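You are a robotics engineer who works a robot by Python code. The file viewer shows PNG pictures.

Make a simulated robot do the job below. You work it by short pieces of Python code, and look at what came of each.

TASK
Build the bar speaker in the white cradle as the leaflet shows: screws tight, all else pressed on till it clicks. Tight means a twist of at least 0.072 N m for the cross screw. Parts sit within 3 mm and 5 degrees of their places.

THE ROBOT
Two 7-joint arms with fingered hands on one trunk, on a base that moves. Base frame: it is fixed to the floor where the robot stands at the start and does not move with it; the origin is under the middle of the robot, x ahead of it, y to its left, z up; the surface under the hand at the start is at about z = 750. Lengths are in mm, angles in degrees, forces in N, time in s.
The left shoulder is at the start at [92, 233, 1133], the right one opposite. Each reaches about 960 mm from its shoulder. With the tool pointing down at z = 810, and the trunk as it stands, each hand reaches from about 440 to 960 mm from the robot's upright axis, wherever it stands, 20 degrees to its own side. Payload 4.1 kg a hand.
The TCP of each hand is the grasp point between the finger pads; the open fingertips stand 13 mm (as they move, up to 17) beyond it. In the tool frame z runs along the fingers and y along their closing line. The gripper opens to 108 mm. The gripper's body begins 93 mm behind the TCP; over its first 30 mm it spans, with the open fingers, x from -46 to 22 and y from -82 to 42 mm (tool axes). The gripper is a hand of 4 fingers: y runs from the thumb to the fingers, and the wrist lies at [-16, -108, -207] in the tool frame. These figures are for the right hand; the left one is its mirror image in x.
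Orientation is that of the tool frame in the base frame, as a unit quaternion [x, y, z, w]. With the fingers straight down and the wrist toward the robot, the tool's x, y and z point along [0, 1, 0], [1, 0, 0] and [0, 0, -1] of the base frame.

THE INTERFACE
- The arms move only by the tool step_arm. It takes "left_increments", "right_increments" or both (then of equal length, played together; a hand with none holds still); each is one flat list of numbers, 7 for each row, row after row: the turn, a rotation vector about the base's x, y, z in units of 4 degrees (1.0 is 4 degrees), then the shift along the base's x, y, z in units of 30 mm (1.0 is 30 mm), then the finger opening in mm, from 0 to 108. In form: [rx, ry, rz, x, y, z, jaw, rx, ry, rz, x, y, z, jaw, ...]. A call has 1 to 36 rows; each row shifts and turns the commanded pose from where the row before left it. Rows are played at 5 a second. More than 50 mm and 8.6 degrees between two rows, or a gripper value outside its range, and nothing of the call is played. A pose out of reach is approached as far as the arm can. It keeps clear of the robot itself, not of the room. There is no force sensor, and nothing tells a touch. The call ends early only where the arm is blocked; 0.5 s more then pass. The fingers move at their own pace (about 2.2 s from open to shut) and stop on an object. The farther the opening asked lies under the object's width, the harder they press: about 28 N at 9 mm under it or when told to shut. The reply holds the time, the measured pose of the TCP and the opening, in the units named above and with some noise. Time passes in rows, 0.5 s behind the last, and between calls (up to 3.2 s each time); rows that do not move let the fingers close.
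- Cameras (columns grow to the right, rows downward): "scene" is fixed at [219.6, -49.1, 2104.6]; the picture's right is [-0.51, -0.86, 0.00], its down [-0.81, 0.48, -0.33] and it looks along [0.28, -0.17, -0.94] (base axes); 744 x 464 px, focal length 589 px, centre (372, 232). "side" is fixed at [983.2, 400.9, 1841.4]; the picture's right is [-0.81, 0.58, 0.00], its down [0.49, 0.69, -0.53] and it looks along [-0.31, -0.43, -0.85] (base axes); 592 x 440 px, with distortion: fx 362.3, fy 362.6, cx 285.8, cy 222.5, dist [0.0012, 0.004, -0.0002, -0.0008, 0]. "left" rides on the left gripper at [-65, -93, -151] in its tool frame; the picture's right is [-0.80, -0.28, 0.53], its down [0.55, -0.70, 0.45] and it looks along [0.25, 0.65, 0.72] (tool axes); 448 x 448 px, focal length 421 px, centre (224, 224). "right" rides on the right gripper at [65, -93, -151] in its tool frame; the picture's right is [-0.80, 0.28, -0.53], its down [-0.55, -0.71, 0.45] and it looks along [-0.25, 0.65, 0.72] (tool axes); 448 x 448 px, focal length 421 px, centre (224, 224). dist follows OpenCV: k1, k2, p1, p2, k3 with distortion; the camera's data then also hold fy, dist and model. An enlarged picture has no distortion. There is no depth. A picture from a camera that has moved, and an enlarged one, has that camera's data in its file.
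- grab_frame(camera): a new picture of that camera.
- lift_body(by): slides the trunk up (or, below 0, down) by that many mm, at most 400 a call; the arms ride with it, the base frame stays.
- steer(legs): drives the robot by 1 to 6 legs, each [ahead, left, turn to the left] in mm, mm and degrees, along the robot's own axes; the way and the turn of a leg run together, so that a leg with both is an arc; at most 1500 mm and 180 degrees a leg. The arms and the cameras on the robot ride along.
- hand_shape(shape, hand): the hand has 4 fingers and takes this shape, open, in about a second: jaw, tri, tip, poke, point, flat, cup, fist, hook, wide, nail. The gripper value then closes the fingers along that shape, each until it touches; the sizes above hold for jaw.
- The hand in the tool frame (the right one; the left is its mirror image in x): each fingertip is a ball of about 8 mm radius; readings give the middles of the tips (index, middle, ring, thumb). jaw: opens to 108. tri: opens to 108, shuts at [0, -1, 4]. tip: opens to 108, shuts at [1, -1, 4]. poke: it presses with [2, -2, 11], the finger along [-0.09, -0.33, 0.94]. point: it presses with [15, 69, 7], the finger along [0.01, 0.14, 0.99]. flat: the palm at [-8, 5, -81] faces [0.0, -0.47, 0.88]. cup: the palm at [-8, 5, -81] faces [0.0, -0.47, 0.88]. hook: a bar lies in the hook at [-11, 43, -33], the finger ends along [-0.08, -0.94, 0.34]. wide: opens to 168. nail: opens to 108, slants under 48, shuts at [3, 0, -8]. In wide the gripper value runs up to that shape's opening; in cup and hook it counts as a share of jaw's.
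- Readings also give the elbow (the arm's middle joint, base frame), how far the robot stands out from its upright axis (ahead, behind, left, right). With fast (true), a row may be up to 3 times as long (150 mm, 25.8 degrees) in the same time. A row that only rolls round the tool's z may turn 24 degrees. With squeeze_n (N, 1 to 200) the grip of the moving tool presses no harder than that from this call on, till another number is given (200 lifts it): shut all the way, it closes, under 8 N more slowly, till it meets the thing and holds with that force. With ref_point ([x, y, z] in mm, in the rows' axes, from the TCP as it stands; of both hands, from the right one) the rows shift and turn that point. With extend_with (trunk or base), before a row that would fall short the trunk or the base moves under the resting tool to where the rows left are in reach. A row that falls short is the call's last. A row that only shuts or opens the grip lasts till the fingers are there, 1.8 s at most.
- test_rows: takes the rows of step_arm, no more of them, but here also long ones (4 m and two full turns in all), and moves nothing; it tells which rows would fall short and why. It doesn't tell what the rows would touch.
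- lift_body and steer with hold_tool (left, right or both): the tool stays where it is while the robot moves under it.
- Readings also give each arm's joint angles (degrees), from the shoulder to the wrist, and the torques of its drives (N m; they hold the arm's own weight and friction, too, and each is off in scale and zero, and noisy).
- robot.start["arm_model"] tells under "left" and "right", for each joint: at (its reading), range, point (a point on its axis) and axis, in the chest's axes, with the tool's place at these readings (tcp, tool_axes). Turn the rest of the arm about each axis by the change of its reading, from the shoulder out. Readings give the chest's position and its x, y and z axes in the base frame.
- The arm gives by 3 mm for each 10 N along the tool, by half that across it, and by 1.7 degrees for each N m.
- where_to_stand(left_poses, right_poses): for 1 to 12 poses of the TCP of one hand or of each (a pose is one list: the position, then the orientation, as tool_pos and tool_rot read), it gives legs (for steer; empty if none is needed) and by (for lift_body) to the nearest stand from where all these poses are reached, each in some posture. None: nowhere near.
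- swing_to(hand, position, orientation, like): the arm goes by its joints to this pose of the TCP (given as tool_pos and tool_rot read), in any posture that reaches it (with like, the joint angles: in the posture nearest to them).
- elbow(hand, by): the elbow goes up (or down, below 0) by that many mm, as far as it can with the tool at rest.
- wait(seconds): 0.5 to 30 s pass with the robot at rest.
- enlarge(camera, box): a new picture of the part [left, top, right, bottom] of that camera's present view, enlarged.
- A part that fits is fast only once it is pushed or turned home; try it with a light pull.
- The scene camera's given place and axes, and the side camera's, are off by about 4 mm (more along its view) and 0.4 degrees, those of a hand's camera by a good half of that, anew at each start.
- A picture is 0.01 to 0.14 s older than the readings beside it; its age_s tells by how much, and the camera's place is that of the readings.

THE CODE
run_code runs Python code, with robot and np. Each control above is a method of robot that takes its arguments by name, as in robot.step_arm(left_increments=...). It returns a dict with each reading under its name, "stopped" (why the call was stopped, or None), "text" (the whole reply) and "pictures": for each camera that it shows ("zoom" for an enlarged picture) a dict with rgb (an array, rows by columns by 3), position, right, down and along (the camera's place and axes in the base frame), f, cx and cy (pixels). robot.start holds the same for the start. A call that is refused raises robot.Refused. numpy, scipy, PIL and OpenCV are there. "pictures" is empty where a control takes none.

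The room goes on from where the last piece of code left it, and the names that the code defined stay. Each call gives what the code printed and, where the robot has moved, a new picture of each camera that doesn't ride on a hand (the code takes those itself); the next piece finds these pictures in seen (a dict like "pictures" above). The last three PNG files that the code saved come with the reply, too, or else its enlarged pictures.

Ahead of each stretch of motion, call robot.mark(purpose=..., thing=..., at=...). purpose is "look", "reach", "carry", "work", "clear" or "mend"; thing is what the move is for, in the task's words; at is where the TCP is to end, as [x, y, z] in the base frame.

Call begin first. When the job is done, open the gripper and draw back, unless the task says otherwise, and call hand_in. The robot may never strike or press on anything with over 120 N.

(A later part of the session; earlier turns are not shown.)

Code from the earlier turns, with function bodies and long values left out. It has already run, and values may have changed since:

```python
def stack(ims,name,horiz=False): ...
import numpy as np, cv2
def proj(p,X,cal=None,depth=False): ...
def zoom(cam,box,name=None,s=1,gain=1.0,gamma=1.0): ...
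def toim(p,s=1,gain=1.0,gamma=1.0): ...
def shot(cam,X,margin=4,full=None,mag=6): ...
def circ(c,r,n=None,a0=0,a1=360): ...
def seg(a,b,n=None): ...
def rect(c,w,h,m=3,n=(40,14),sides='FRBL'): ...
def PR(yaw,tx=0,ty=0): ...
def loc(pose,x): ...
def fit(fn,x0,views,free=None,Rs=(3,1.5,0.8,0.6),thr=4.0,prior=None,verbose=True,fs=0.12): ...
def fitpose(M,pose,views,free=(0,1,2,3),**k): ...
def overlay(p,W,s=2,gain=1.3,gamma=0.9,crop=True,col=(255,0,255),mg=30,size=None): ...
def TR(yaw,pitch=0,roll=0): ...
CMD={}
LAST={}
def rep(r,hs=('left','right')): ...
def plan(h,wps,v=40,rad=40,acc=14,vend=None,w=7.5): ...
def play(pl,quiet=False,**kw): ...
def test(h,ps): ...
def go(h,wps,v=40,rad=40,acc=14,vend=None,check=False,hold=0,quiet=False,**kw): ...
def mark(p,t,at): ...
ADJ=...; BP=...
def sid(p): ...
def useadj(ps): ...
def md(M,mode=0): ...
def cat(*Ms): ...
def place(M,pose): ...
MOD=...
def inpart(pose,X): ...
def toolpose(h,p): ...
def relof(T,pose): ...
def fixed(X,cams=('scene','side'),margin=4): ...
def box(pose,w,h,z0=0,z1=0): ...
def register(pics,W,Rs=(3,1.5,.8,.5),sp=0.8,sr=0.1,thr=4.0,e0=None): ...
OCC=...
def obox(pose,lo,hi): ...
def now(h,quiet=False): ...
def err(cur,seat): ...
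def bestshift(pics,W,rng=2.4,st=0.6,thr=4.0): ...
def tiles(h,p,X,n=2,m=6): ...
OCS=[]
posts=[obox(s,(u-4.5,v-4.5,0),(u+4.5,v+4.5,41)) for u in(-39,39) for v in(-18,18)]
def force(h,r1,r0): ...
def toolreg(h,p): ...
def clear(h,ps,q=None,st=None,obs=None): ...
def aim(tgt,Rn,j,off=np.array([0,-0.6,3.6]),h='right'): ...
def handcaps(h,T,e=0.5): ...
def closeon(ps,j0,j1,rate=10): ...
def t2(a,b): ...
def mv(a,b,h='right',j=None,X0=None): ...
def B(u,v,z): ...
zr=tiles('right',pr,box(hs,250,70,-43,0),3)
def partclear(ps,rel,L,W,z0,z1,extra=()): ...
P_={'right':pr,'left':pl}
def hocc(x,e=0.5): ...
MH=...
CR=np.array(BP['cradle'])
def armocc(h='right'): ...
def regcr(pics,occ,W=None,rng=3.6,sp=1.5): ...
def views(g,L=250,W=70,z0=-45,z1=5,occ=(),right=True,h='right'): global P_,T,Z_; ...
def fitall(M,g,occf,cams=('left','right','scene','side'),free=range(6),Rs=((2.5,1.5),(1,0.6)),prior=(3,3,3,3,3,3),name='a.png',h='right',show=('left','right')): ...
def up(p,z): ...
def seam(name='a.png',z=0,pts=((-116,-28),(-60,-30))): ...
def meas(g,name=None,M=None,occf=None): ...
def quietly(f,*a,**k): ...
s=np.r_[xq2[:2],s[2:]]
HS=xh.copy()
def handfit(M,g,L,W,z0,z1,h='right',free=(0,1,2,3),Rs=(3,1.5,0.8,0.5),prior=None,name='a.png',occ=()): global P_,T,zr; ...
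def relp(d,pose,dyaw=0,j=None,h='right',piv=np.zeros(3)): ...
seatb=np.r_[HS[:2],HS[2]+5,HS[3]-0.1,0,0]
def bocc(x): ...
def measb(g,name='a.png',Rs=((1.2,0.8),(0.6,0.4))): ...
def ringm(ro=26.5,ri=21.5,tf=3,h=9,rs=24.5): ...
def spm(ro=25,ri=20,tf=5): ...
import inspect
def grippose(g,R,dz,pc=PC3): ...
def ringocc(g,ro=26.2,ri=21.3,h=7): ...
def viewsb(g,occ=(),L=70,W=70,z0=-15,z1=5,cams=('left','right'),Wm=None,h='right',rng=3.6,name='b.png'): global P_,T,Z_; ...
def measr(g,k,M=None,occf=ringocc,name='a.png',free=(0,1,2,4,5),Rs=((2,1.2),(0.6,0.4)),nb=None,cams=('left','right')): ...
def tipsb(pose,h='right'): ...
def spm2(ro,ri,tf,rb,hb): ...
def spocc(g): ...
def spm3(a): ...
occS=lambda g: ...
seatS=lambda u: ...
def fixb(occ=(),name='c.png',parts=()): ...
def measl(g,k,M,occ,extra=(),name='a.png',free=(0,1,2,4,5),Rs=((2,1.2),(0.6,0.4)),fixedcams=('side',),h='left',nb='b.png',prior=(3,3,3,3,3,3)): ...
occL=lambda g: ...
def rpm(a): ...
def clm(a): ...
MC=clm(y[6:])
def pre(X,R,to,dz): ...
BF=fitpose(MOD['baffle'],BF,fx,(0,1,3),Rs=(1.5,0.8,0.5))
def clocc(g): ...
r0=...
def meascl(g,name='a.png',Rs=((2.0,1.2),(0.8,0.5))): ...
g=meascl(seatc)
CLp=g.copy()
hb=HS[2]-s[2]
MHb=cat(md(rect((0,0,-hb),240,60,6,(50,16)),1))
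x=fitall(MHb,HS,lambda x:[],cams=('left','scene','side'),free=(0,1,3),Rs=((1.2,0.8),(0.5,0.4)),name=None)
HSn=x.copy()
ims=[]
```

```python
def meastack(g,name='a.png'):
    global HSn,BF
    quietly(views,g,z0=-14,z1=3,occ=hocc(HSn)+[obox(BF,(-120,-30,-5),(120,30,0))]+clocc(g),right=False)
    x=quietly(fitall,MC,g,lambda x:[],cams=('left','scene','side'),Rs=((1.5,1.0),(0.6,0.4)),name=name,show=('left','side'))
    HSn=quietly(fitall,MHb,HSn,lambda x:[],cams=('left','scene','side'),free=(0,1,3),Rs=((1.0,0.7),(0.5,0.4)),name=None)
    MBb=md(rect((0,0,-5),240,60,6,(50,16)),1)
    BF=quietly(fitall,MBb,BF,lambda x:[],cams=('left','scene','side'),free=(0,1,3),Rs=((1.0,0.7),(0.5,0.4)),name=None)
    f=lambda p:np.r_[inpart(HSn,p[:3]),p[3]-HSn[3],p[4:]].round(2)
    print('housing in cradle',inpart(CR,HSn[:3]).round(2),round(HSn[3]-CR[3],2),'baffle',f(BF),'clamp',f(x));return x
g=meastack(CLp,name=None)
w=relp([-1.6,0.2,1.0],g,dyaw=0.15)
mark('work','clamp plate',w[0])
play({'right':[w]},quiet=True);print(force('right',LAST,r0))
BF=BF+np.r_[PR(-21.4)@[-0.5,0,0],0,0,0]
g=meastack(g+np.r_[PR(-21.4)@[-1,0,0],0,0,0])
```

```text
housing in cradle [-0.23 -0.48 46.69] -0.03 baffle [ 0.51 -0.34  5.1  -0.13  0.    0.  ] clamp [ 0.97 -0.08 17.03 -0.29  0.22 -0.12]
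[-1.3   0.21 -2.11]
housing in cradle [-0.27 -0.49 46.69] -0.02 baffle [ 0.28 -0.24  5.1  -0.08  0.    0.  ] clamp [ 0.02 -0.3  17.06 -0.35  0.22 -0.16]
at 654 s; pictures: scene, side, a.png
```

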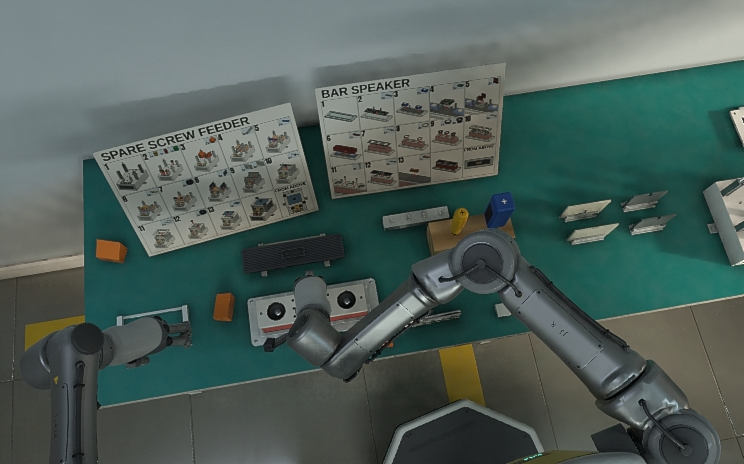

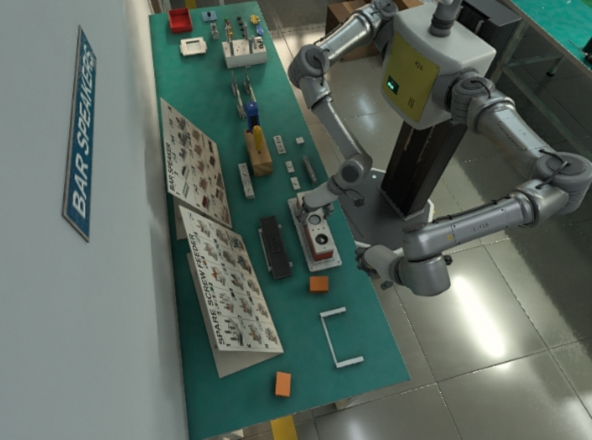

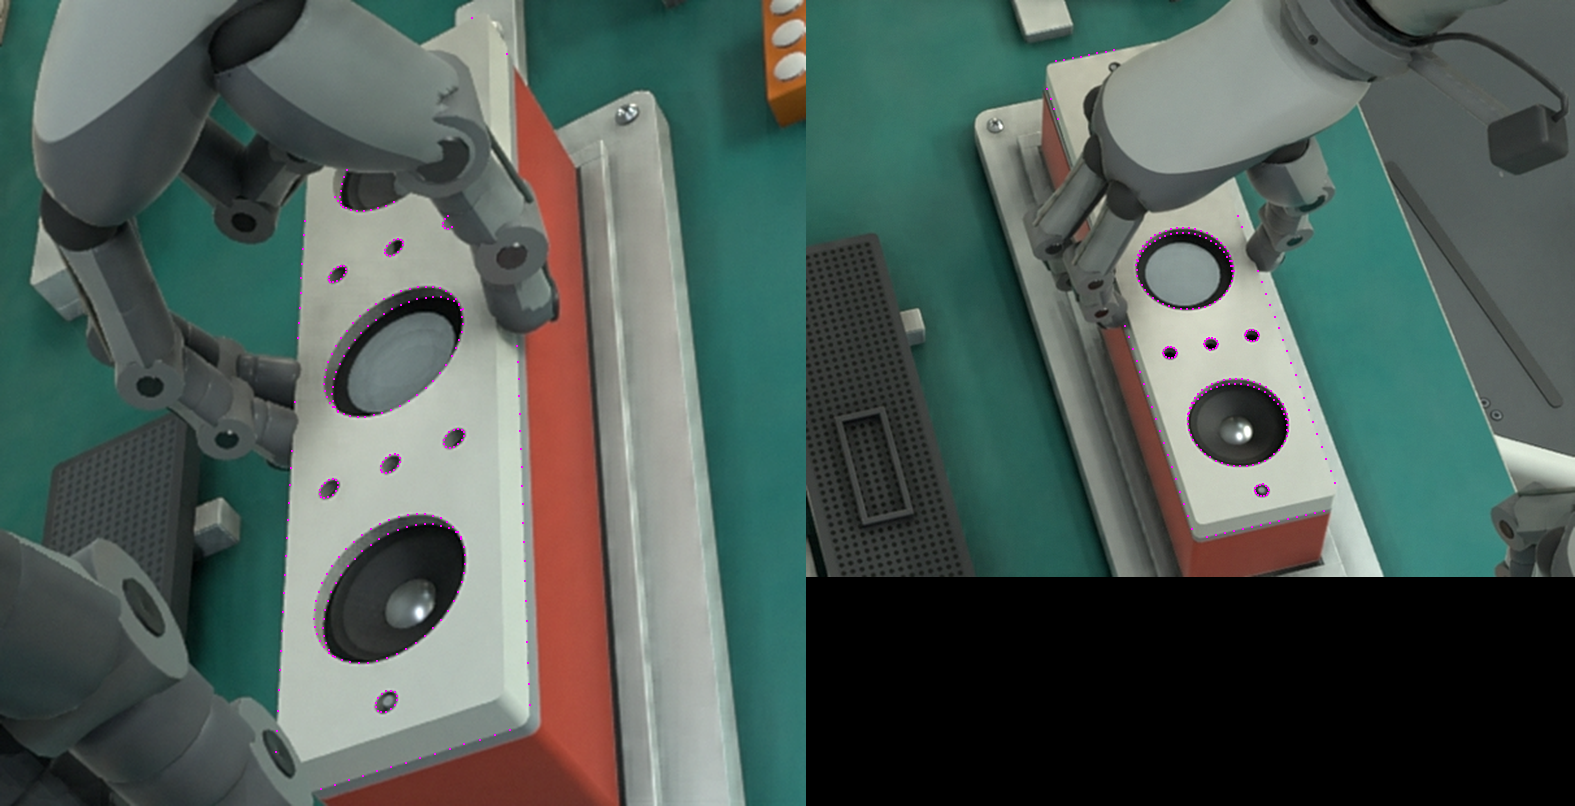

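```python
CLp=g.copy()
X,R,J=CMD['right']
for Xw,yw in ((B(150,455,955),47),(B(110,470,935),50)):
    ps=[(X,R,64),(X,R,72)]+plan('right',[(X+[0,0,45],None,72),(Xw,TR(yw),72)],v=40,rad=40)
    ps=[(p[0],p[1],max(p[2],72) if i>1 else p[2]) for i,p in enumerate(ps)]
    tx=test('right',ps);print(tx,len(ps));clear('right',ps)
    if tx.startswith('every row'):break
if tx.startswith('every row'):
    mark('clear','clamp plate',Xw);play({'right':ps},squeeze_n=200)
    p=now('right',True);toim(p,2,1.2).save('a.png')
    bar=np.r_[BP['bar'][:4],0,0]
    a=shot('scene',box(bar,170,40,-22,12));b_=shot('side',box(bar,170,40,-22,12));stack([toim(a,1.4,1.4),toim(b_,1.4,1.4)],'b.png',True)
```

```text
every row is in reach
right fingertips at the last pose, as now bent (base frame): [[386.0, -274.0, 950.0], [400.0, -287.0, 950.0], [387.0, -327.0, 1025.0], [348.0, -335.0, 951.0]] 15
clear {'yellow': (136, 5, 14), 'blue': (173, 5, 14), 'leaf1': (213, 5, 0), 'leaf2': (253, 5, 0)} q [ 123.   56. -136.  141.   18.  -23.  100.] err 0.0 margin 3 elbow [ 228. -643. 1381.]
right t 658.6 pos [ 370.  -304.5  956.3] ypr [47.08 -0.36  0.02] err [1.04 1.1  1.3 ] w 71.5
   tips [[11.2, 42.7, 3.7], [-9.5, 43.0, 4.3], [-27.1, -7.1, -60.4], [-4.9, -43.6, 2.6]] q [112.7, 60.8, -120.4, 144.2, 35.5, -32.0, 80.7] chest 1136.3
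at 659 s; pictures: scene, side, a.png, b.png
```

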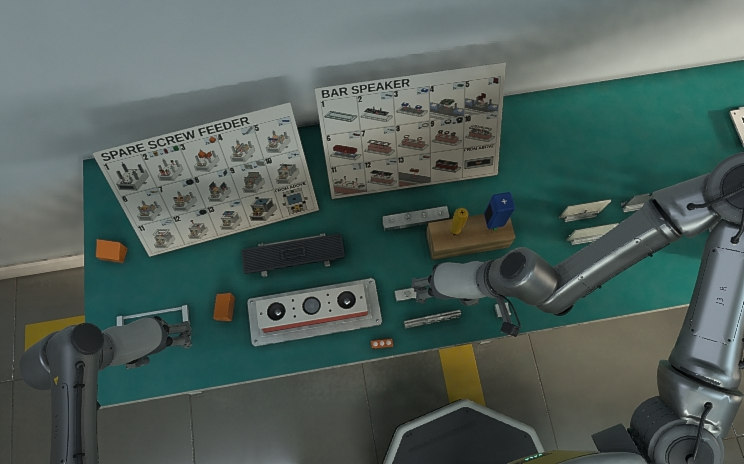

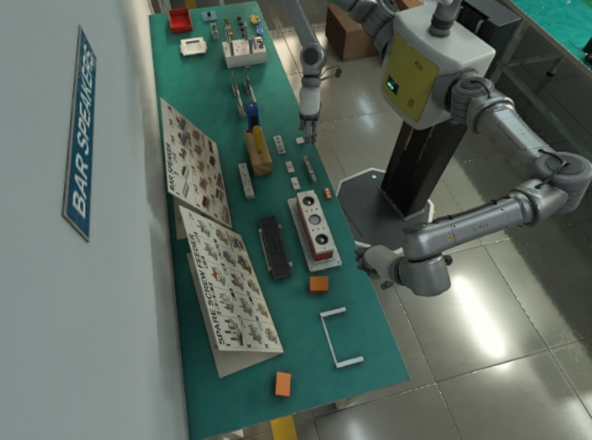

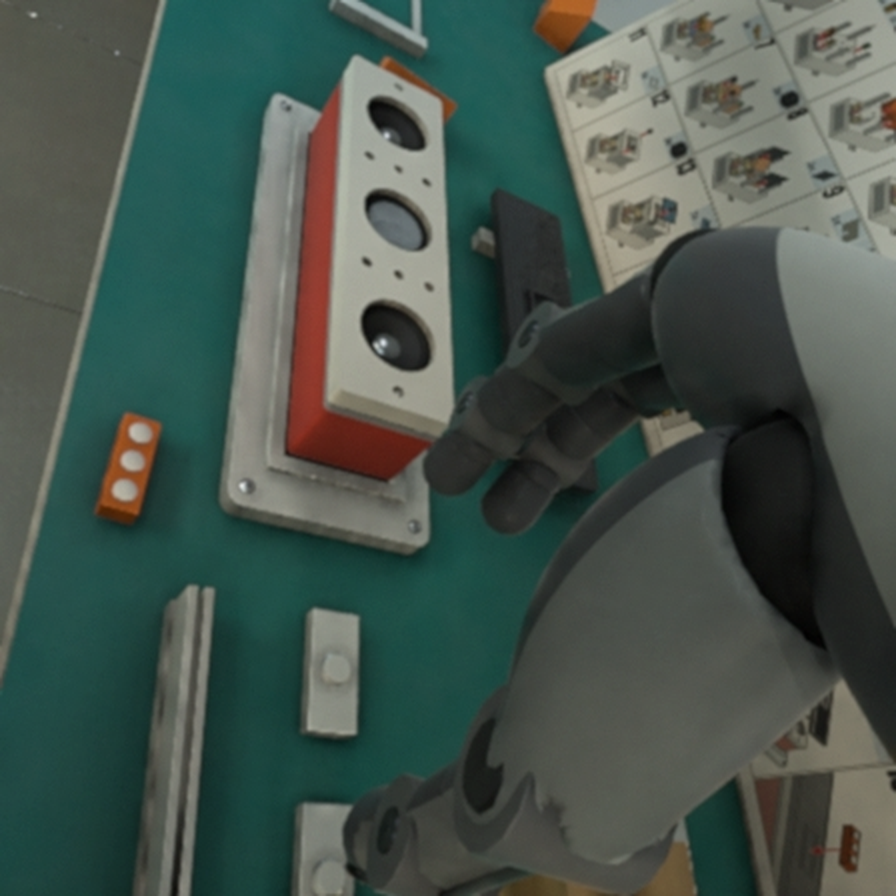

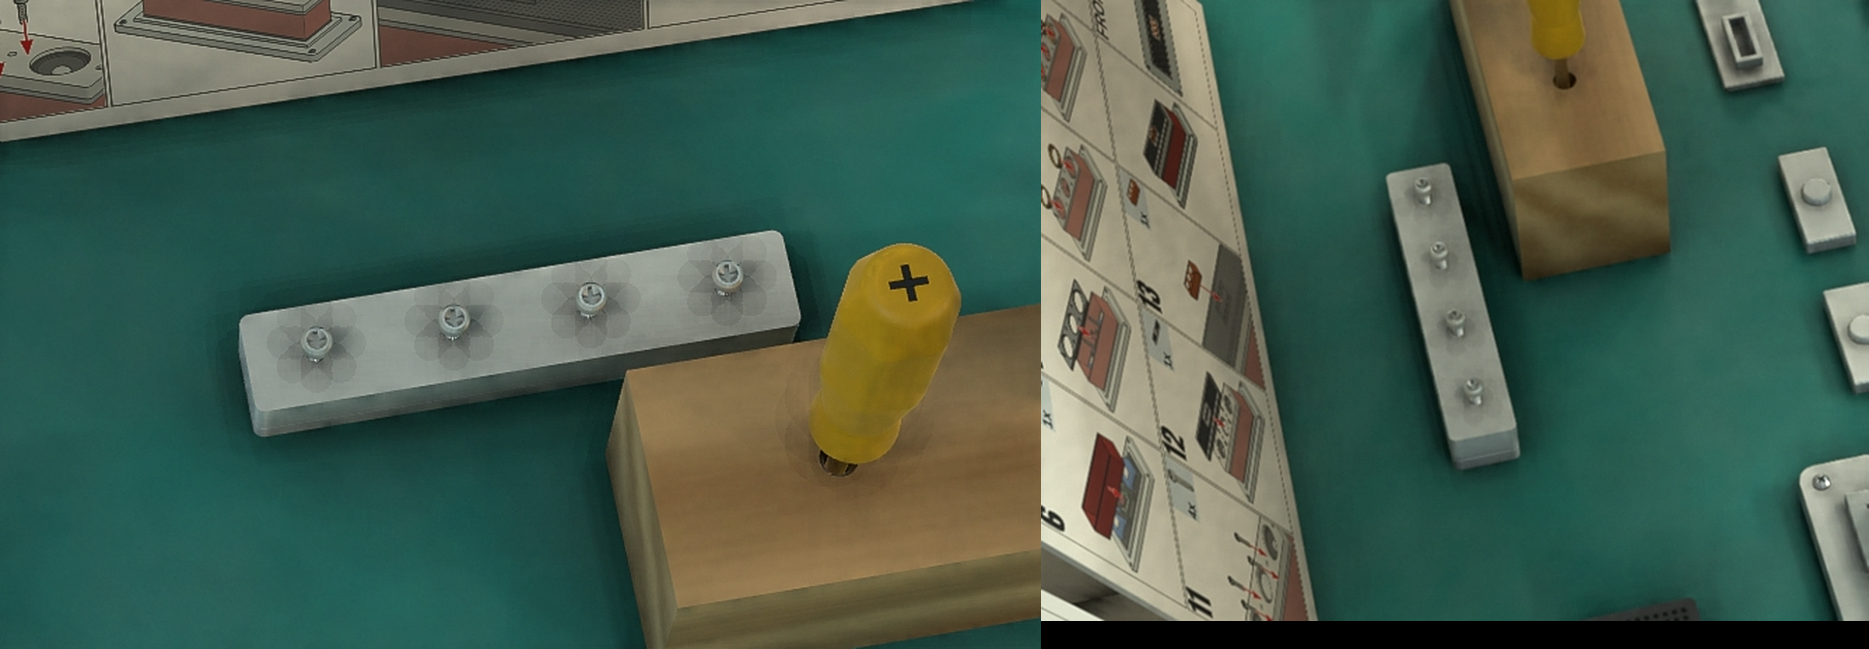

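```python
def hdm(r,hh,rs=2): return cat(md(circ((0,0,-1),r,30),-1),md(circ((0,0,-hh),r,30),1))
fxb=fixed(box(bar,170,40,-22,12))
bar=fitpose(MOD['bar'],bar,fxb,(0,1,2,3),Rs=(1.5,0.8,0.5))
ims=[];SC=[]
for u in (-60,-20,20,60):
    g_=np.r_[loc(bar,[u,0,11]),-21.4,0,0]
    y,ms=fit(lambda y,i:place(hdm(y[3],y[4]),np.r_[y[:3],-21.4,0,0]),[*g_[:3],4.6,3.6],fxb,Rs=(1.5,0.8,0.5),prior=(2,2,3,1,1),verbose=False);print(inpart(bar,y[:3]).round(2),y[3:].round(2));SC.append(np.r_[y[:3],-21.4,0,0])
    if u in(-60,20):
        for v_ in fxb: ims.append(overlay(v_,place(hdm(y[3],y[4]),SC[-1]),size=420,gain=1.5,mg=20))
stack(ims,'a.png',True)
z=zoom('scene',[340,160,362,174]);toim(z,1.2,1.4).save('b.png')
```

```text
[ 598.88 -398.81  772.15  -21.42    0.      0.  ] inliers [(147, 216, 0.06), (115, 216, 0.18)]
[-59.88  -0.08  10.21] [4.31 0.6 ]
[-19.81   0.12   9.49] [4.3  3.25]
[20.41  0.72  9.68] [3.69 4.04]
[60.4   0.51  9.84] [3.91 2.49]
at 659 s; pictures: a.png, b.png
```

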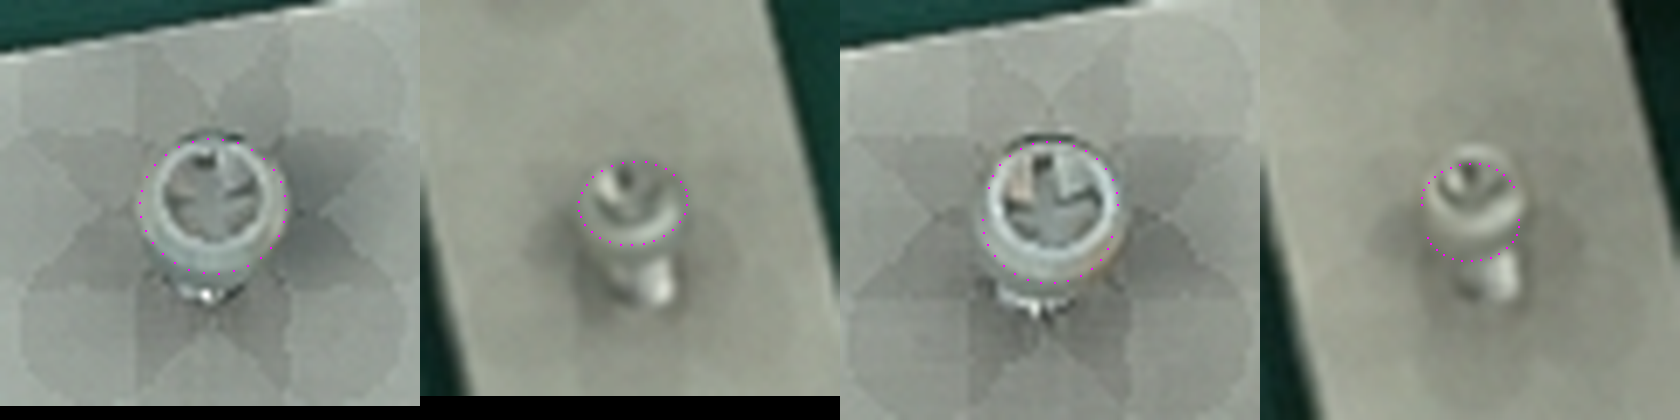

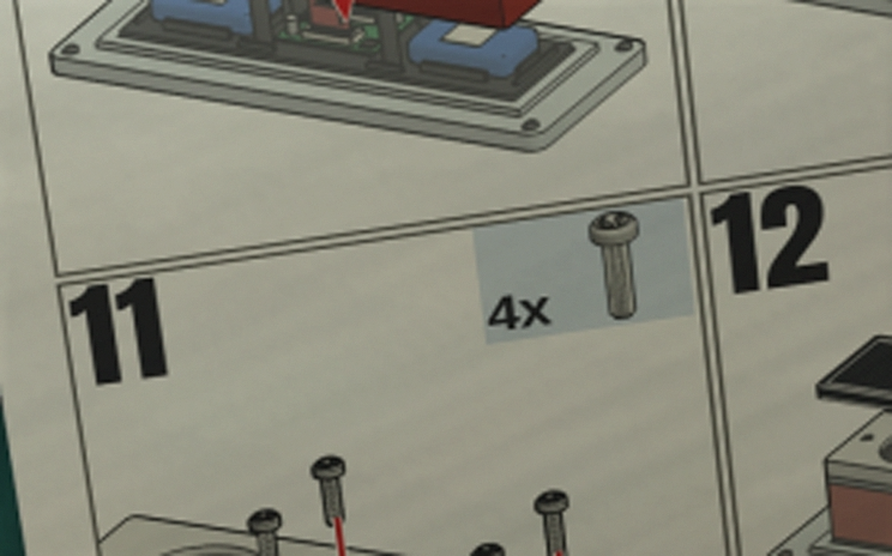

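```python
Rs_=TR(-111.4)
holes=[np.r_[loc(HSn,[u,v,17.1]),HSn[3],0,0] for u,v in ((39,18),(39,-18),(-39,18),(-39,-18))]
ql=np.array(LAST['left_joint angles'],float)
for yw in (-111.4,-95,-80):
  R_=TR(yw);print('yaw',yw)
  for nm,X in (('s1',SC[0][:3]+[0,0,4]),('s4',SC[3][:3]+[0,0,4]),('h0',holes[0][:3]+[0,0,15]),('h3',holes[3][:3]+[0,0,15])):
    ps=plan('left',[(X+[0,0,60],R_,30),(X,R_,30)],v=45);print(nm,test('left',ps)[:60].replace('\n',' '),end=' ');clear('left',ps)
```

```text
yaw -111.4
s1 every row is in reach left fingertips at the last pose, as n clear {'yellow': (95, 5, 15), 'blue': (167, 5, 15), 'leaf1': (72, 1, 16), 'leaf2': (47, 5, 16)} q [ 72.  20. -63.  57. 103. -68. -61.] err 0.0 margin 43 elbow [ 427.  -17. 1047.]
s4 every row is in reach left fingertips at the last pose, as n clear {'yellow': (15, 5, 16), 'blue': (58, 5, 17), 'leaf1': (142, 1, 13), 'leaf2': (46, 5, 18)} q [ 76.   6. -64.  49. 100. -64. -56.] err 0.0 margin 29 elbow [ 406. -107. 1050.]
h0 every row is in reach left fingertips at the last pose, as n clear {'yellow': (265, 5, 9), 'blue': (341, 5, 10), 'leaf1': (199, 5, 10), 'leaf2': (228, 5, 10)} q [ 67.  61. -69. 105. 114. -60. -54.] err 0.0 margin 39 elbow [ 373.  240. 1119.]
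h3 every row is in reach left fingertips at the last pose, as n clear {'yellow': (350, 5, 8), 'blue': (425, 5, 8), 'leaf1': (225, 5, 9), 'leaf2': (282, 5, 9)} q [ 63.  70. -68. 106. 120. -62. -64.] err 0.0 margin 38 elbow [ 334.  289. 1136.]
yaw -95
s1 every row is in reach left fingertips at the last pose, as n clear {'yellow': (96, 5, 15), 'blue': (168, 5, 15), 'leaf1': (98, 1, 16), 'leaf2': (47, 5, 16)} q [ 71.  26. -69.  71.  97. -54. -37.] err 0.0 margin 49 elbow [ 429.   24. 1050.]
s4 every row is in reach left fingertips at the last pose, as n clear {'yellow': (15, 5, 16), 'blue': (59, 5, 17), 'leaf1': (153, 5, 10), 'leaf2': (46, 5, 18)} q [ 75.  13. -72.  64.  92. -51. -28.] err 0.0 margin 36 elbow [ 419.  -63. 1050.]
h0 every row is in reach left fingertips at the last pose, as n clear {'yellow': (268, 5, 10), 'blue': (343, 5, 9), 'leaf1': (199, 5, 10), 'leaf2': (228, 5, 10)} q [ 68.  65. -74. 113. 105. -47. -34.] err 0.0 margin 31 elbow [ 360.  259. 1137.]
h3 every row is in reach left fingertips at the last pose, as n clear {'yellow': (353, 5, 9), 'blue': (428, 5, 9), 'leaf1': (225, 5, 9), 'leaf2': (283, 5, 9)} q [ 64.  75. -72. 113. 113. -49. -47.] err 0.0 margin 31 elbow [ 317.  306. 1152.]
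yaw -80
s1 every row is in reach left fingertips at the last pose, as n clear {'yellow': (97, 5, 15), 'blue': (169, 5, 15), 'leaf1': (113, 5, 11), 'leaf2': (47, 5, 16)} q [ 72.  30. -77.  80.  85. -44. -10.] err 0.0 margin 53 elbow [ 432.   47. 1062.]
s4 every row is in reach left fingertips at the last pose, as n clear {'yellow': (15, 5, 16), 'blue': (60, 5, 17), 'leaf1': (153, 5, 10), 'leaf2': (46, 5, 18)} q [ 75.  17. -79.  74.  78. -43.   0.] err 0.0 margin 40 elbow [ 425.  -42. 1056.]
h0 every row is in reach left fingertips at the last pose, as n clear {'yellow': (269, 5, 9), 'blue': (345, 5, 10), 'leaf1': (200, 5, 10), 'leaf2': (229, 5, 10)} q [ 70.  68. -81. 119.  88. -37.  -8.] err 0.0 margin 25 elbow [ 351.  271. 1151.]
h3 every row is in reach left fingertips at the last pose, as n clear {'yellow': (354, 5, 8), 'blue': (429, 5, 9), 'leaf1': (225, 5, 9), 'leaf2': (284, 5, 9)} q [ 67.  78. -79. 119. 100. -38. -24.] err 0.0 margin 25 elbow [ 304.  317. 1169.]
at 659 s; pictures: scene, side
```

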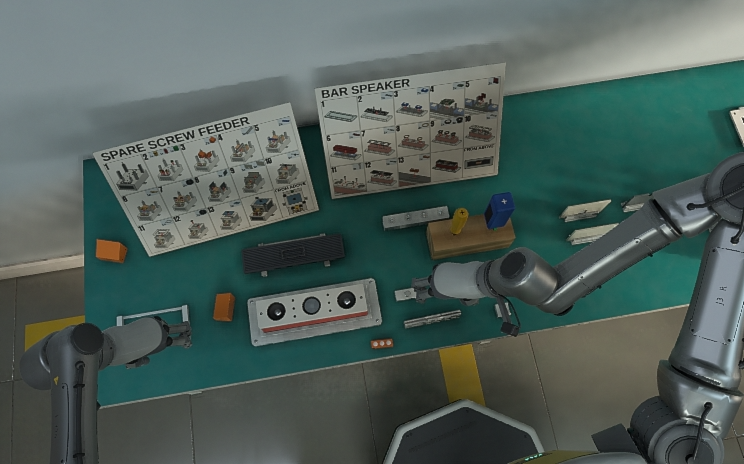

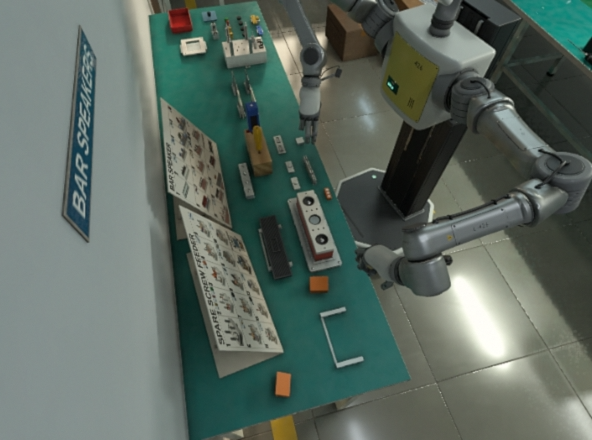

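```python
Rs_=TR(-100);PCt=np.array([-1,-0.5,3.7])
mark('reach','cross screw',SC[0][:3]+[0,0,18])
r=robot.hand_shape(shape='tip',hand='left');rep(r,());CMD['left']=(*CMD['left'][:2],108)
Xh=grippose(SC[0],Rs_,17,PCt)
ps=plan('left',[(Xh+[0,0,70]+PR(-21.4)@[-30,-10,0],Rs_,None),(Xh,Rs_,None)],v=48,rad=60,vend=4);ps=closeon(ps,108,20)
tx=test('left',ps);print(tx,len(ps));clear('left',ps)
if tx.startswith('every row'):
    play({'left':ps});r0=dict(LAST)
    p=now('left',True);T=toolpose('left',p)
    stack([toim(p,1.8,1.3),toim(shot('left',box(SC[0],30,30,-12,20),full=p),1.8,1.4)],'a.png',True)
```

```text
every row is in reach
left fingertips at the last pose, as now bent (base frame): [[612.0, -400.0, 799.0], [633.0, -341.0, 852.0], [650.0, -340.0, 863.0], [639.0, -286.0, 801.0]] 17
clear {'yellow': (96, 5, 16), 'blue': (168, 5, 16), 'leaf1': (93, 1, 16), 'leaf2': (50, 5, 16)} q [ 72.  25. -66.  68.  99. -59. -43.] err 0.0 margin 48 elbow [ 431.   16. 1055.]
left t 663.4 pos [ 622.6 -343.7  802.4] ypr [-99.87  -0.13  -0.22] err [ 1.03  0.   -0.66] w 19.4
   tips [[-1.1, 17.5, 3.8], [8.4, -4.6, -50.1], [27.1, -8.8, -60.5], [0.4, -17.5, 3.1]] q [84.8, 26.8, -88.7, 66.0, 124.2, -46.5, -51.3] chest 1135.6
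at 663 s; pictures: scene, side, a.png
```

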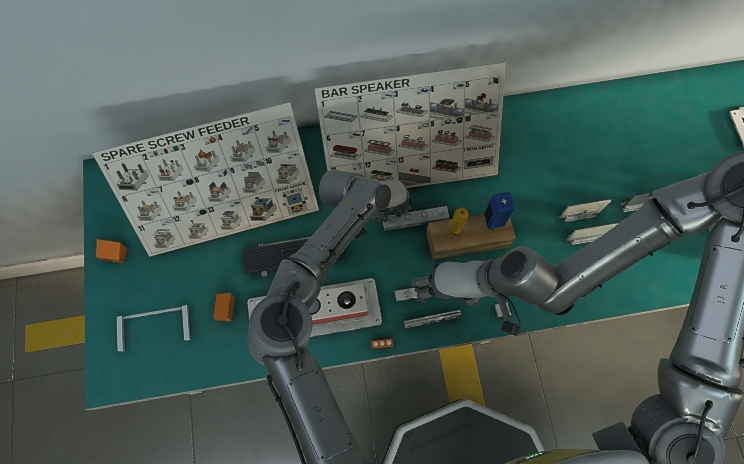

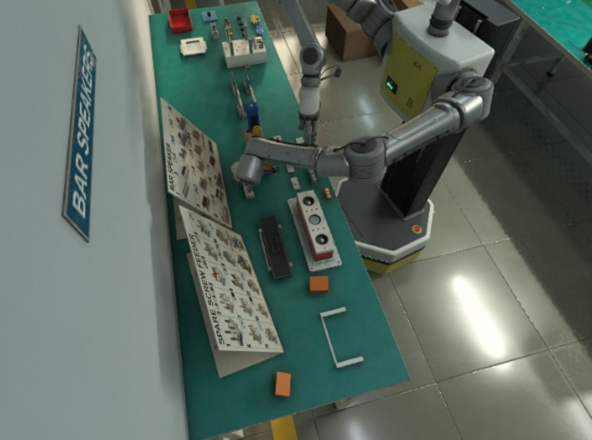

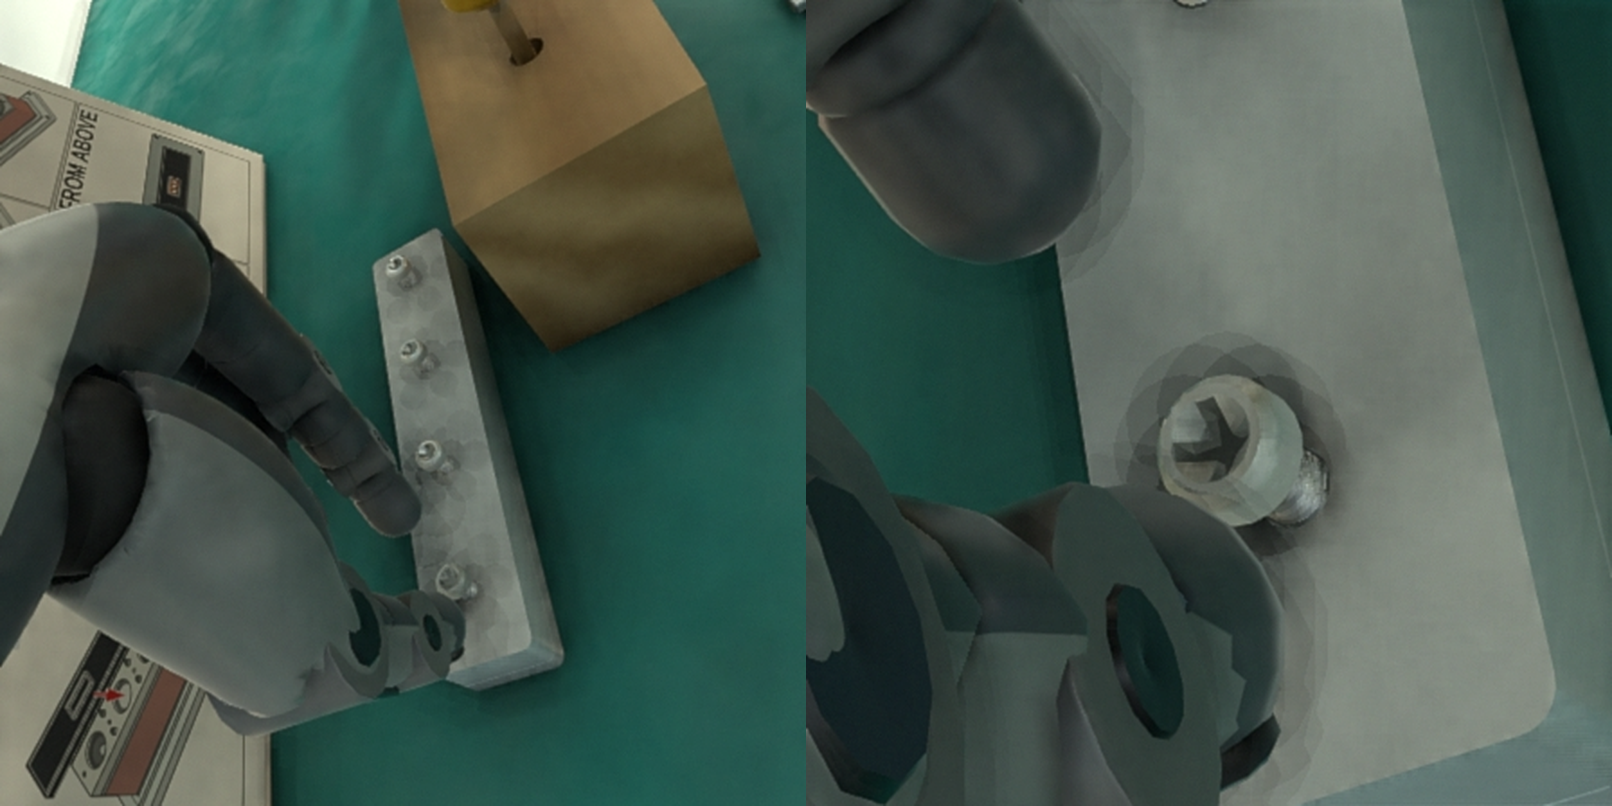

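```python
def regbar(h='left'):
    global T,P_,zr
    p=now(h,True);P_={h:p};T=toolpose(h,p);zr=tiles(h,p,box(bar,165,34,-22,12),3);pics=zr+[p];OCS[:]=handcaps(h,T,1);OCC[:]=[]
    W=place(MOD['bar'],bar);e=register(pics,W,e0=bestshift(pics,W,rng=3.6,st=0.6),Rs=(1.0,0.6,0.4),sp=1.5);ADJ[sid(pics[0])]=e;useadj(pics);T=toolreg(h,p);OCS[:]=[];return p
p=regbar()
ims=[]
for u in (-60,-20):
    g_=np.r_[loc(bar,[u,0,0]),bar[3:]]
    q=shot('left',box(g_,6,6,2,9),full=p);useadj([q])
    W=place(cat(md(circ((0,0,11.2),3.1,24),0),md(circ((0,0,10),4.25,30),0),md(circ((0,0,7.5),4.25,30),1),md(circ((0,0,0),2.45,24),1)),g_)
    ims.append(overlay(q,W,size=800,gain=1.6,mg=25))
stack(ims,'a.png',True);print(inpart(bar,np.array(LAST['left_fingertips'])@T[1].T+T[0]).round(1))
```

```text
reg [ 0.07  0.05 -0.   -0.66 -0.09 -1.06] 148 / 148
[[-42.2   4.8  26.2]
 [-65.7   9.9  80.1]
 [-73.5  27.5  90.4]
 [-76.8  -0.6  26.9]]
at 663 s; pictures: a.png
```

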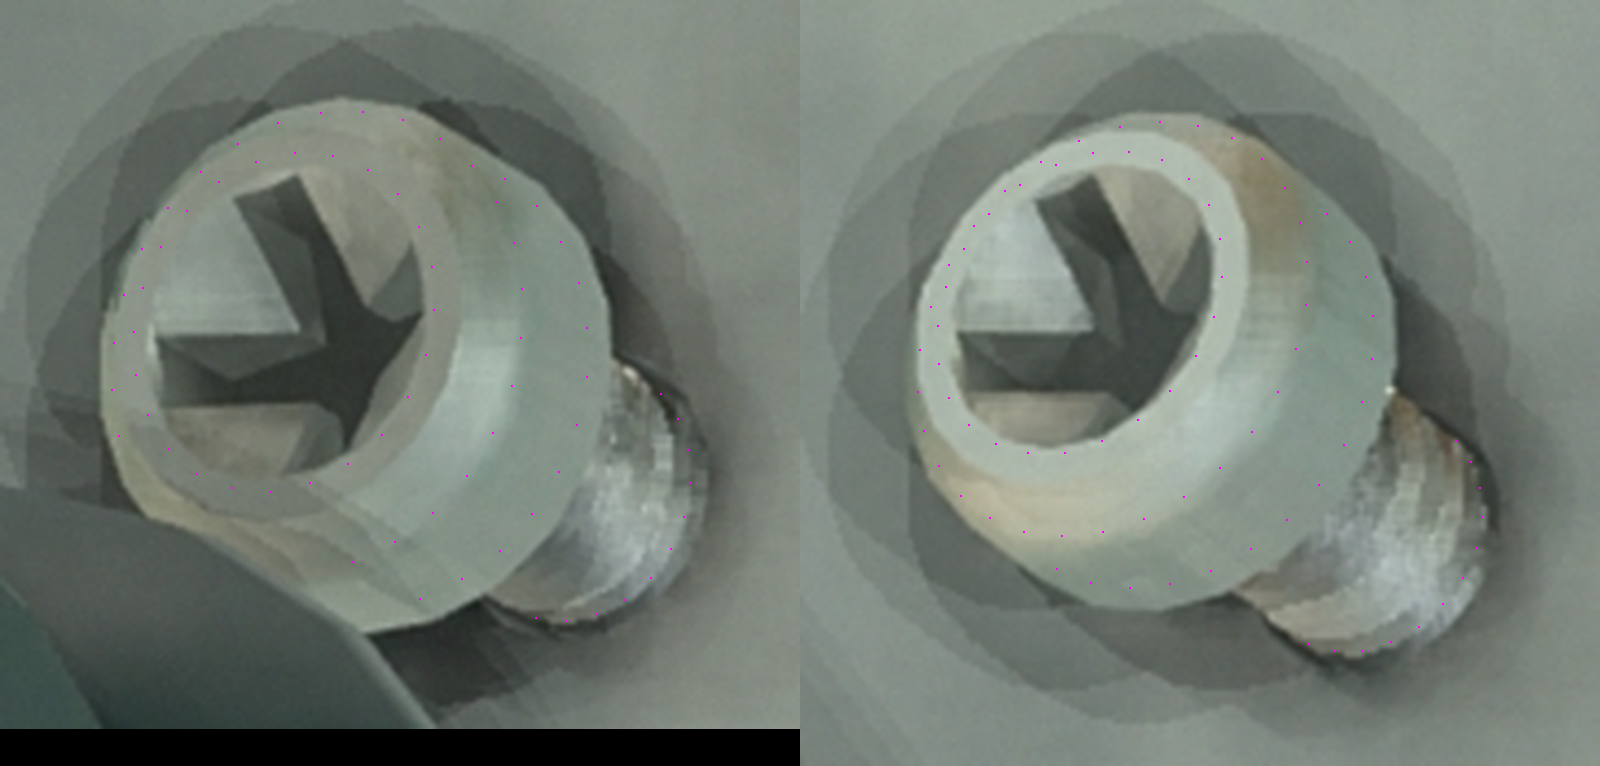

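```python
PCs=np.array([-0.7,0.3,3.5])
def scrm(L=0): 
    M=cat(md(circ((0,0,0),3.6,24),0),md(circ((0,0,0),2.9,20),0),md(circ((0,0,-1.4),4.5,30),-1),md(circ((0,0,-4),4.5,30),1))
    return M
MScr=scrm()
SC=[np.r_[loc(bar,[u,0,11]),-21.4,0,0] for u in (-60,-20,20,60)]
w=aim(SC[0][:3]+[0,0,-0.5],T[1],16,off=PCs,h='left')
mark('reach','cross screw',w[0])
go('left',[(w[0]+[0,0,5],w[1],16),w],v=6,rad=3,vend=2.5);print(force('left',LAST,r0))
p=regbar();print(inpart(SC[0],T[0]+T[1]@PCs).round(2),inpart(SC[0],np.array(LAST['left_fingertips'])@T[1].T+T[0])[[0,3]].round(1))
def showscr(g,p,h='left',name='a.png',extra=None):
    q=shot(h,box(g,26,26,-12,8),full=p);useadj([q]);im=overlay(q,place(MScr,g),s=1.8,crop=False,gain=1.6)
    if name:im.save(name)
    return im
showscr(SC[0],p)
```

```text
left t 664.5 pos [ 621.5 -342.8  786.7] ypr [-99.87  -0.12  -0.1 ] err [ 1.28 -0.6  -0.33] w 15.7
   tips [[-1.4, 15.3, 3.8], [8.4, -4.6, -50.1], [26.9, -8.7, -59.2], [-0.4, -17.5, 3.1]] q [84.2, 26.3, -89.9, 65.4, 125.0, -45.3, -52.5] chest 1133.2
[ 0.38 -0.02 -1.75]
reg [ 0.06  0.03 -0.09  1.12 -0.26 -0.  ] 118 / 118
[ 0.3  -0.5  -0.28] [[ 15.1   1.8  -0.6]
 [-17.2  -3.7   0.2]]
at 665 s; pictures: scene, side, a.png
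```

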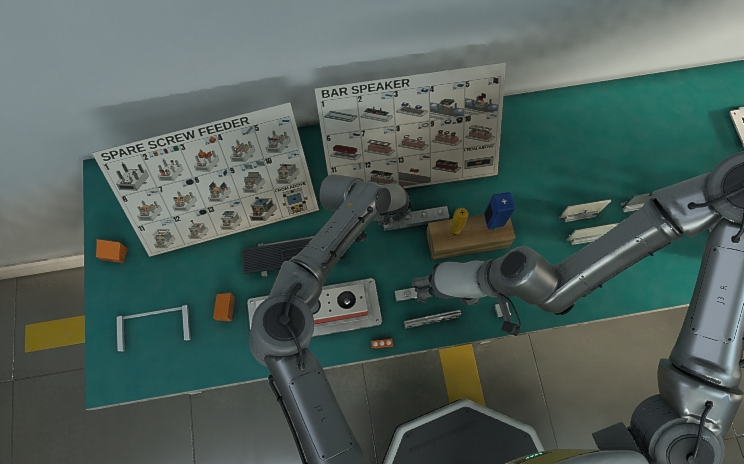

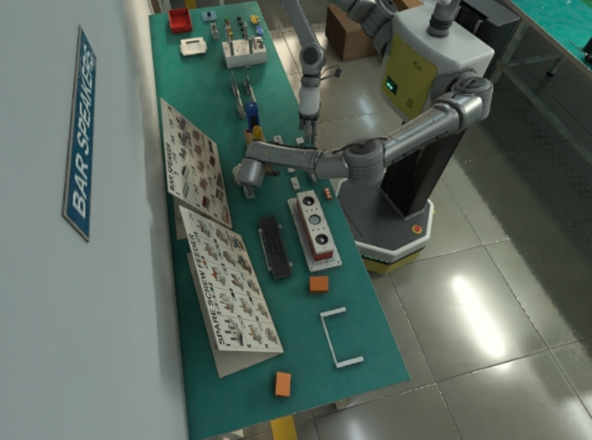

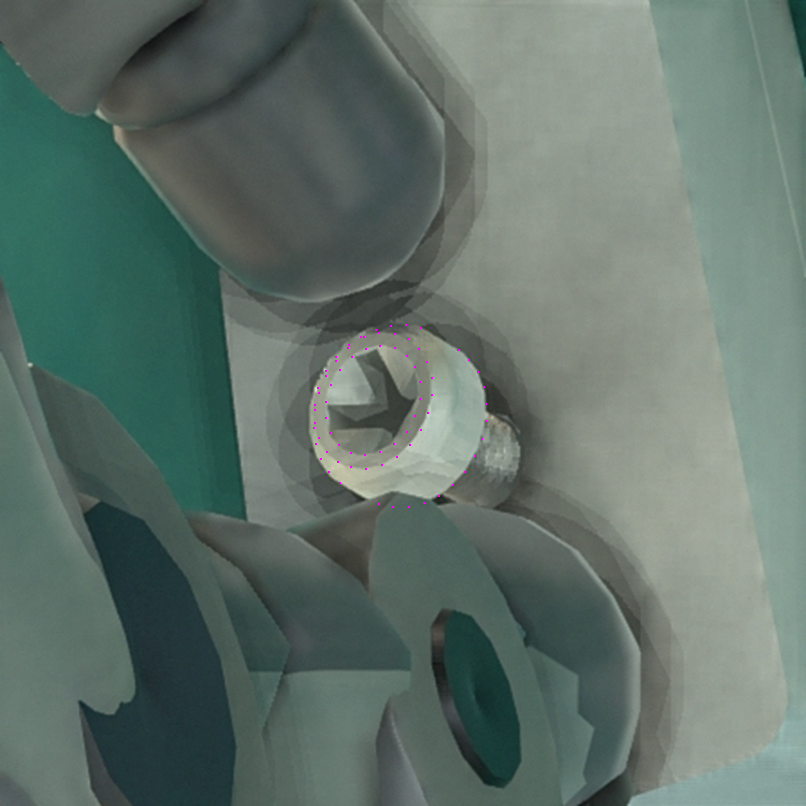

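```python
w=relp([-0.1,0.7,-1.3],SC[0],h='left')
play({'left':[w,(w[0],w[1],0),(w[0],w[1],0)]},squeeze_n=3);print(force('left',LAST,r0))
p=regbar();print(inpart(SC[0],T[0]+T[1]@PCs).round(2),inpart(SC[0],np.array(LAST['left_fingertips'])@T[1].T+T[0])[[0,3]].round(1))
showscr(SC[0],p)
```

```text
left t 666.0 pos [ 621.4 -343.6  784.5] ypr [-99.87  -0.12  -0.1 ] err [ 0.49 -1.24 -1.23] w 4.5
   tips [[-0.7, 8.7, 5.6], [9.4, -3.3, -56.3], [27.2, -7.0, -64.8], [-0.2, -11.7, 3.1]] q [84.0, 26.1, -89.8, 65.1, 124.9, -45.4, -52.6] chest 1133.2
[ 0.37  0.16 -1.66]
reg [ 0.05  0.06 -0.05 -0.13 -0.13 -0.95] 120 / 120
[ 0.4   0.12 -1.61] [[  8.6   1.8  -3.7]
 [-11.5  -1.7  -1.2]]
at 666 s; pictures: scene, side, a.png
```

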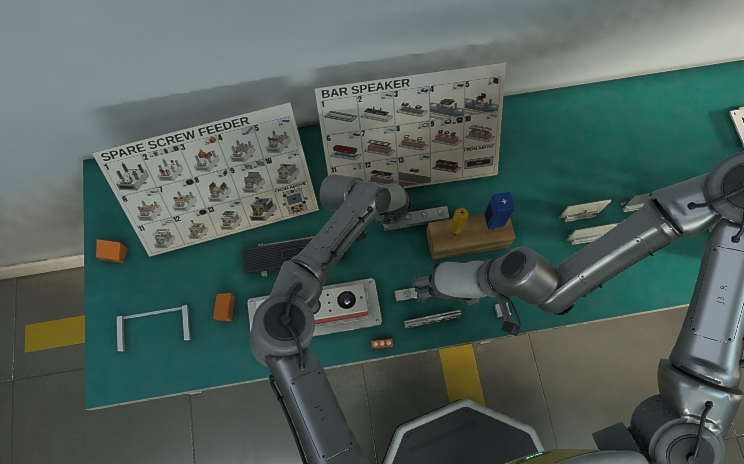

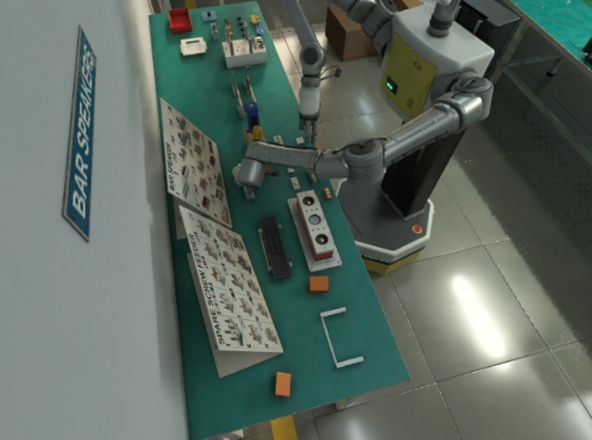

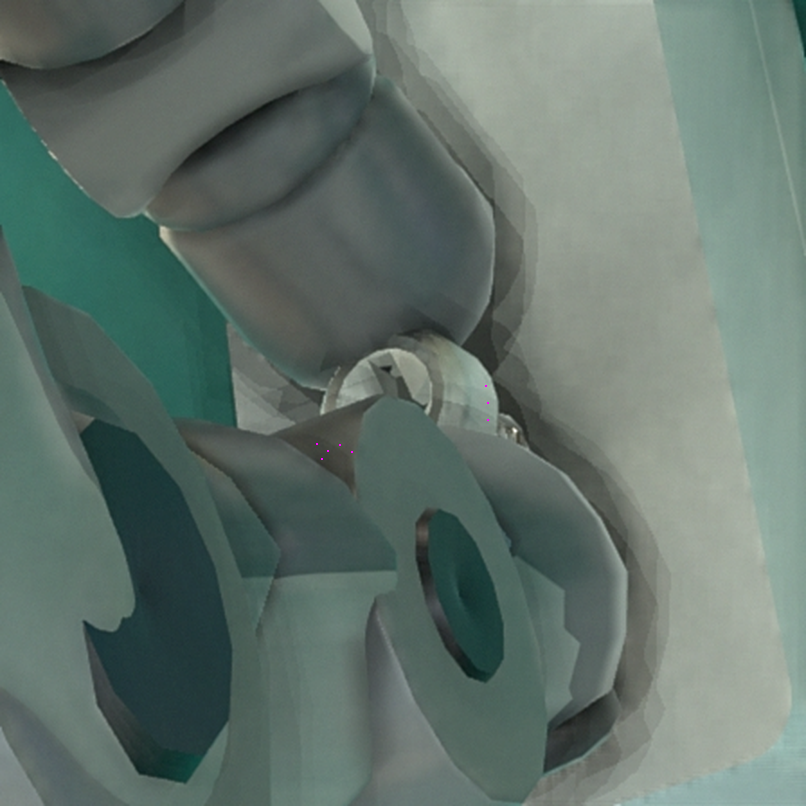

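```python
g1=SC[0].copy();relsc=relof(T,g1)
def carryscrew(k,i,zh=36):
    tg=np.r_[holes[i][:2],holes[i][2]+zh,-21.4,0,0];w=mv(SC[k],tg,h='left');X=CMD['left'][0]
    p1=plan('left',[(X+[0,0,24],None,None)],v=8,acc=8,vend=8)
    C0=CMD['left'];CMD['left']=p1[-1]
    via=[(X+[0,0,60]+PR(-21.4)@[-8,0,0],None,None)]+([(B(90,690,X[2]+85),None,None)] if k>=2 else [])
    p2=plan('left',via+[(w[0]+[0,0,22]+PR(-21.4)@[8,8,0],None,None),w],v=42,rad=35,acc=16,vend=4);CMD['left']=C0
    ps=p1+p2;tx=test('left',ps);print(tx[:40],len(ps));clear('left',ps)
    assert tx.startswith('every row')
    mark('carry','cross screw',w[0]);play({'left':ps});return tg
tg=carryscrew(0,0);r0=dict(LAST)
def lookscrew(tg,name='a.png',W=None):
    global P_,T,Z_
    P_={c:now(c,True) for c in ('right','left')};T=toolpose('left',P_['left']);Z_={};ims=[]
    Wm=place(MC,CLp);X=box(CLp,245,66,-12,2)
    for c in ('right','left'):
        Z_[c]=tiles(c,P_[c],X,3);pics=Z_[c]+[P_[c]];OCS[:]=handcaps('left',T,1)+armocc('left')[1:4]+(handcaps('right',toolpose('right',P_['right']),1) if c=='right' else []);OCC[:]=[]
        e=register(pics,Wm,e0=bestshift(pics,Wm,rng=3.6,st=0.6),Rs=(1.0,0.6,0.4),sp=1.5);ADJ[sid(pics[0])]=e;useadj(pics)
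    T=toolreg('left',P_['left']);OCS[:]=[]
    bx=box(np.r_[tg[:2],CLp[2],tg[3:]],16,16,-2,tg[2]-CLp[2]+2)
    Z_['s']={}
    for c in ('right','left','scene','side'):
        q=shot(c,bx,full=P_.get(c));useadj([q]) if c in P_ else None;Z_['s'][c]=q
    if name:
        Wd=np.vstack([place(md(circ((0,0,0),2.82,16),0),np.r_[tg[:2],CLp[2],tg[3:]]),place(md(seg((0,0,0),(0,0,-30),11),0),tg)]) if W is None else W
        stack([overlay(Z_['s'][c],Wd,size=520,gain=1.3,mg=50) for c in Z_['s']],name,True)
lookscrew(tg)
```

```text
every row is in reach
left fingertips at 14
clear {'yellow': (97, 5, 3), 'blue': (168, 5, 1), 'leaf1': (90, 1, 0), 'leaf2': (48, 5, 0)} q [ 64.  64. -64. 111. 107. -57. -38.] err 0.0 margin 33 elbow [ 359.  259. 1118.]
left t 669.4 pos [ 529.5 -116.9  866.7] ypr [-99.87  -0.12  -0.1 ] err [ 0.4   0.56 -2.05] w 4.4
   tips [[-0.7, 8.7, 5.6], [9.1, -4.0, -56.6], [26.9, -6.6, -64.5], [-0.2, -11.7, 3.1]] q [88.7, 65.9, -96.0, 109.7, 125.2, -39.9, -49.9] chest 1134.8
reg [-0.1   0.    0.01  1.04 -0.51  0.41] 433 / 434
reg [-0.01  0.03 -0.04 -0.01 -0.73 -0.08] 243 / 250
at 669 s; pictures: scene, side, a.png
```

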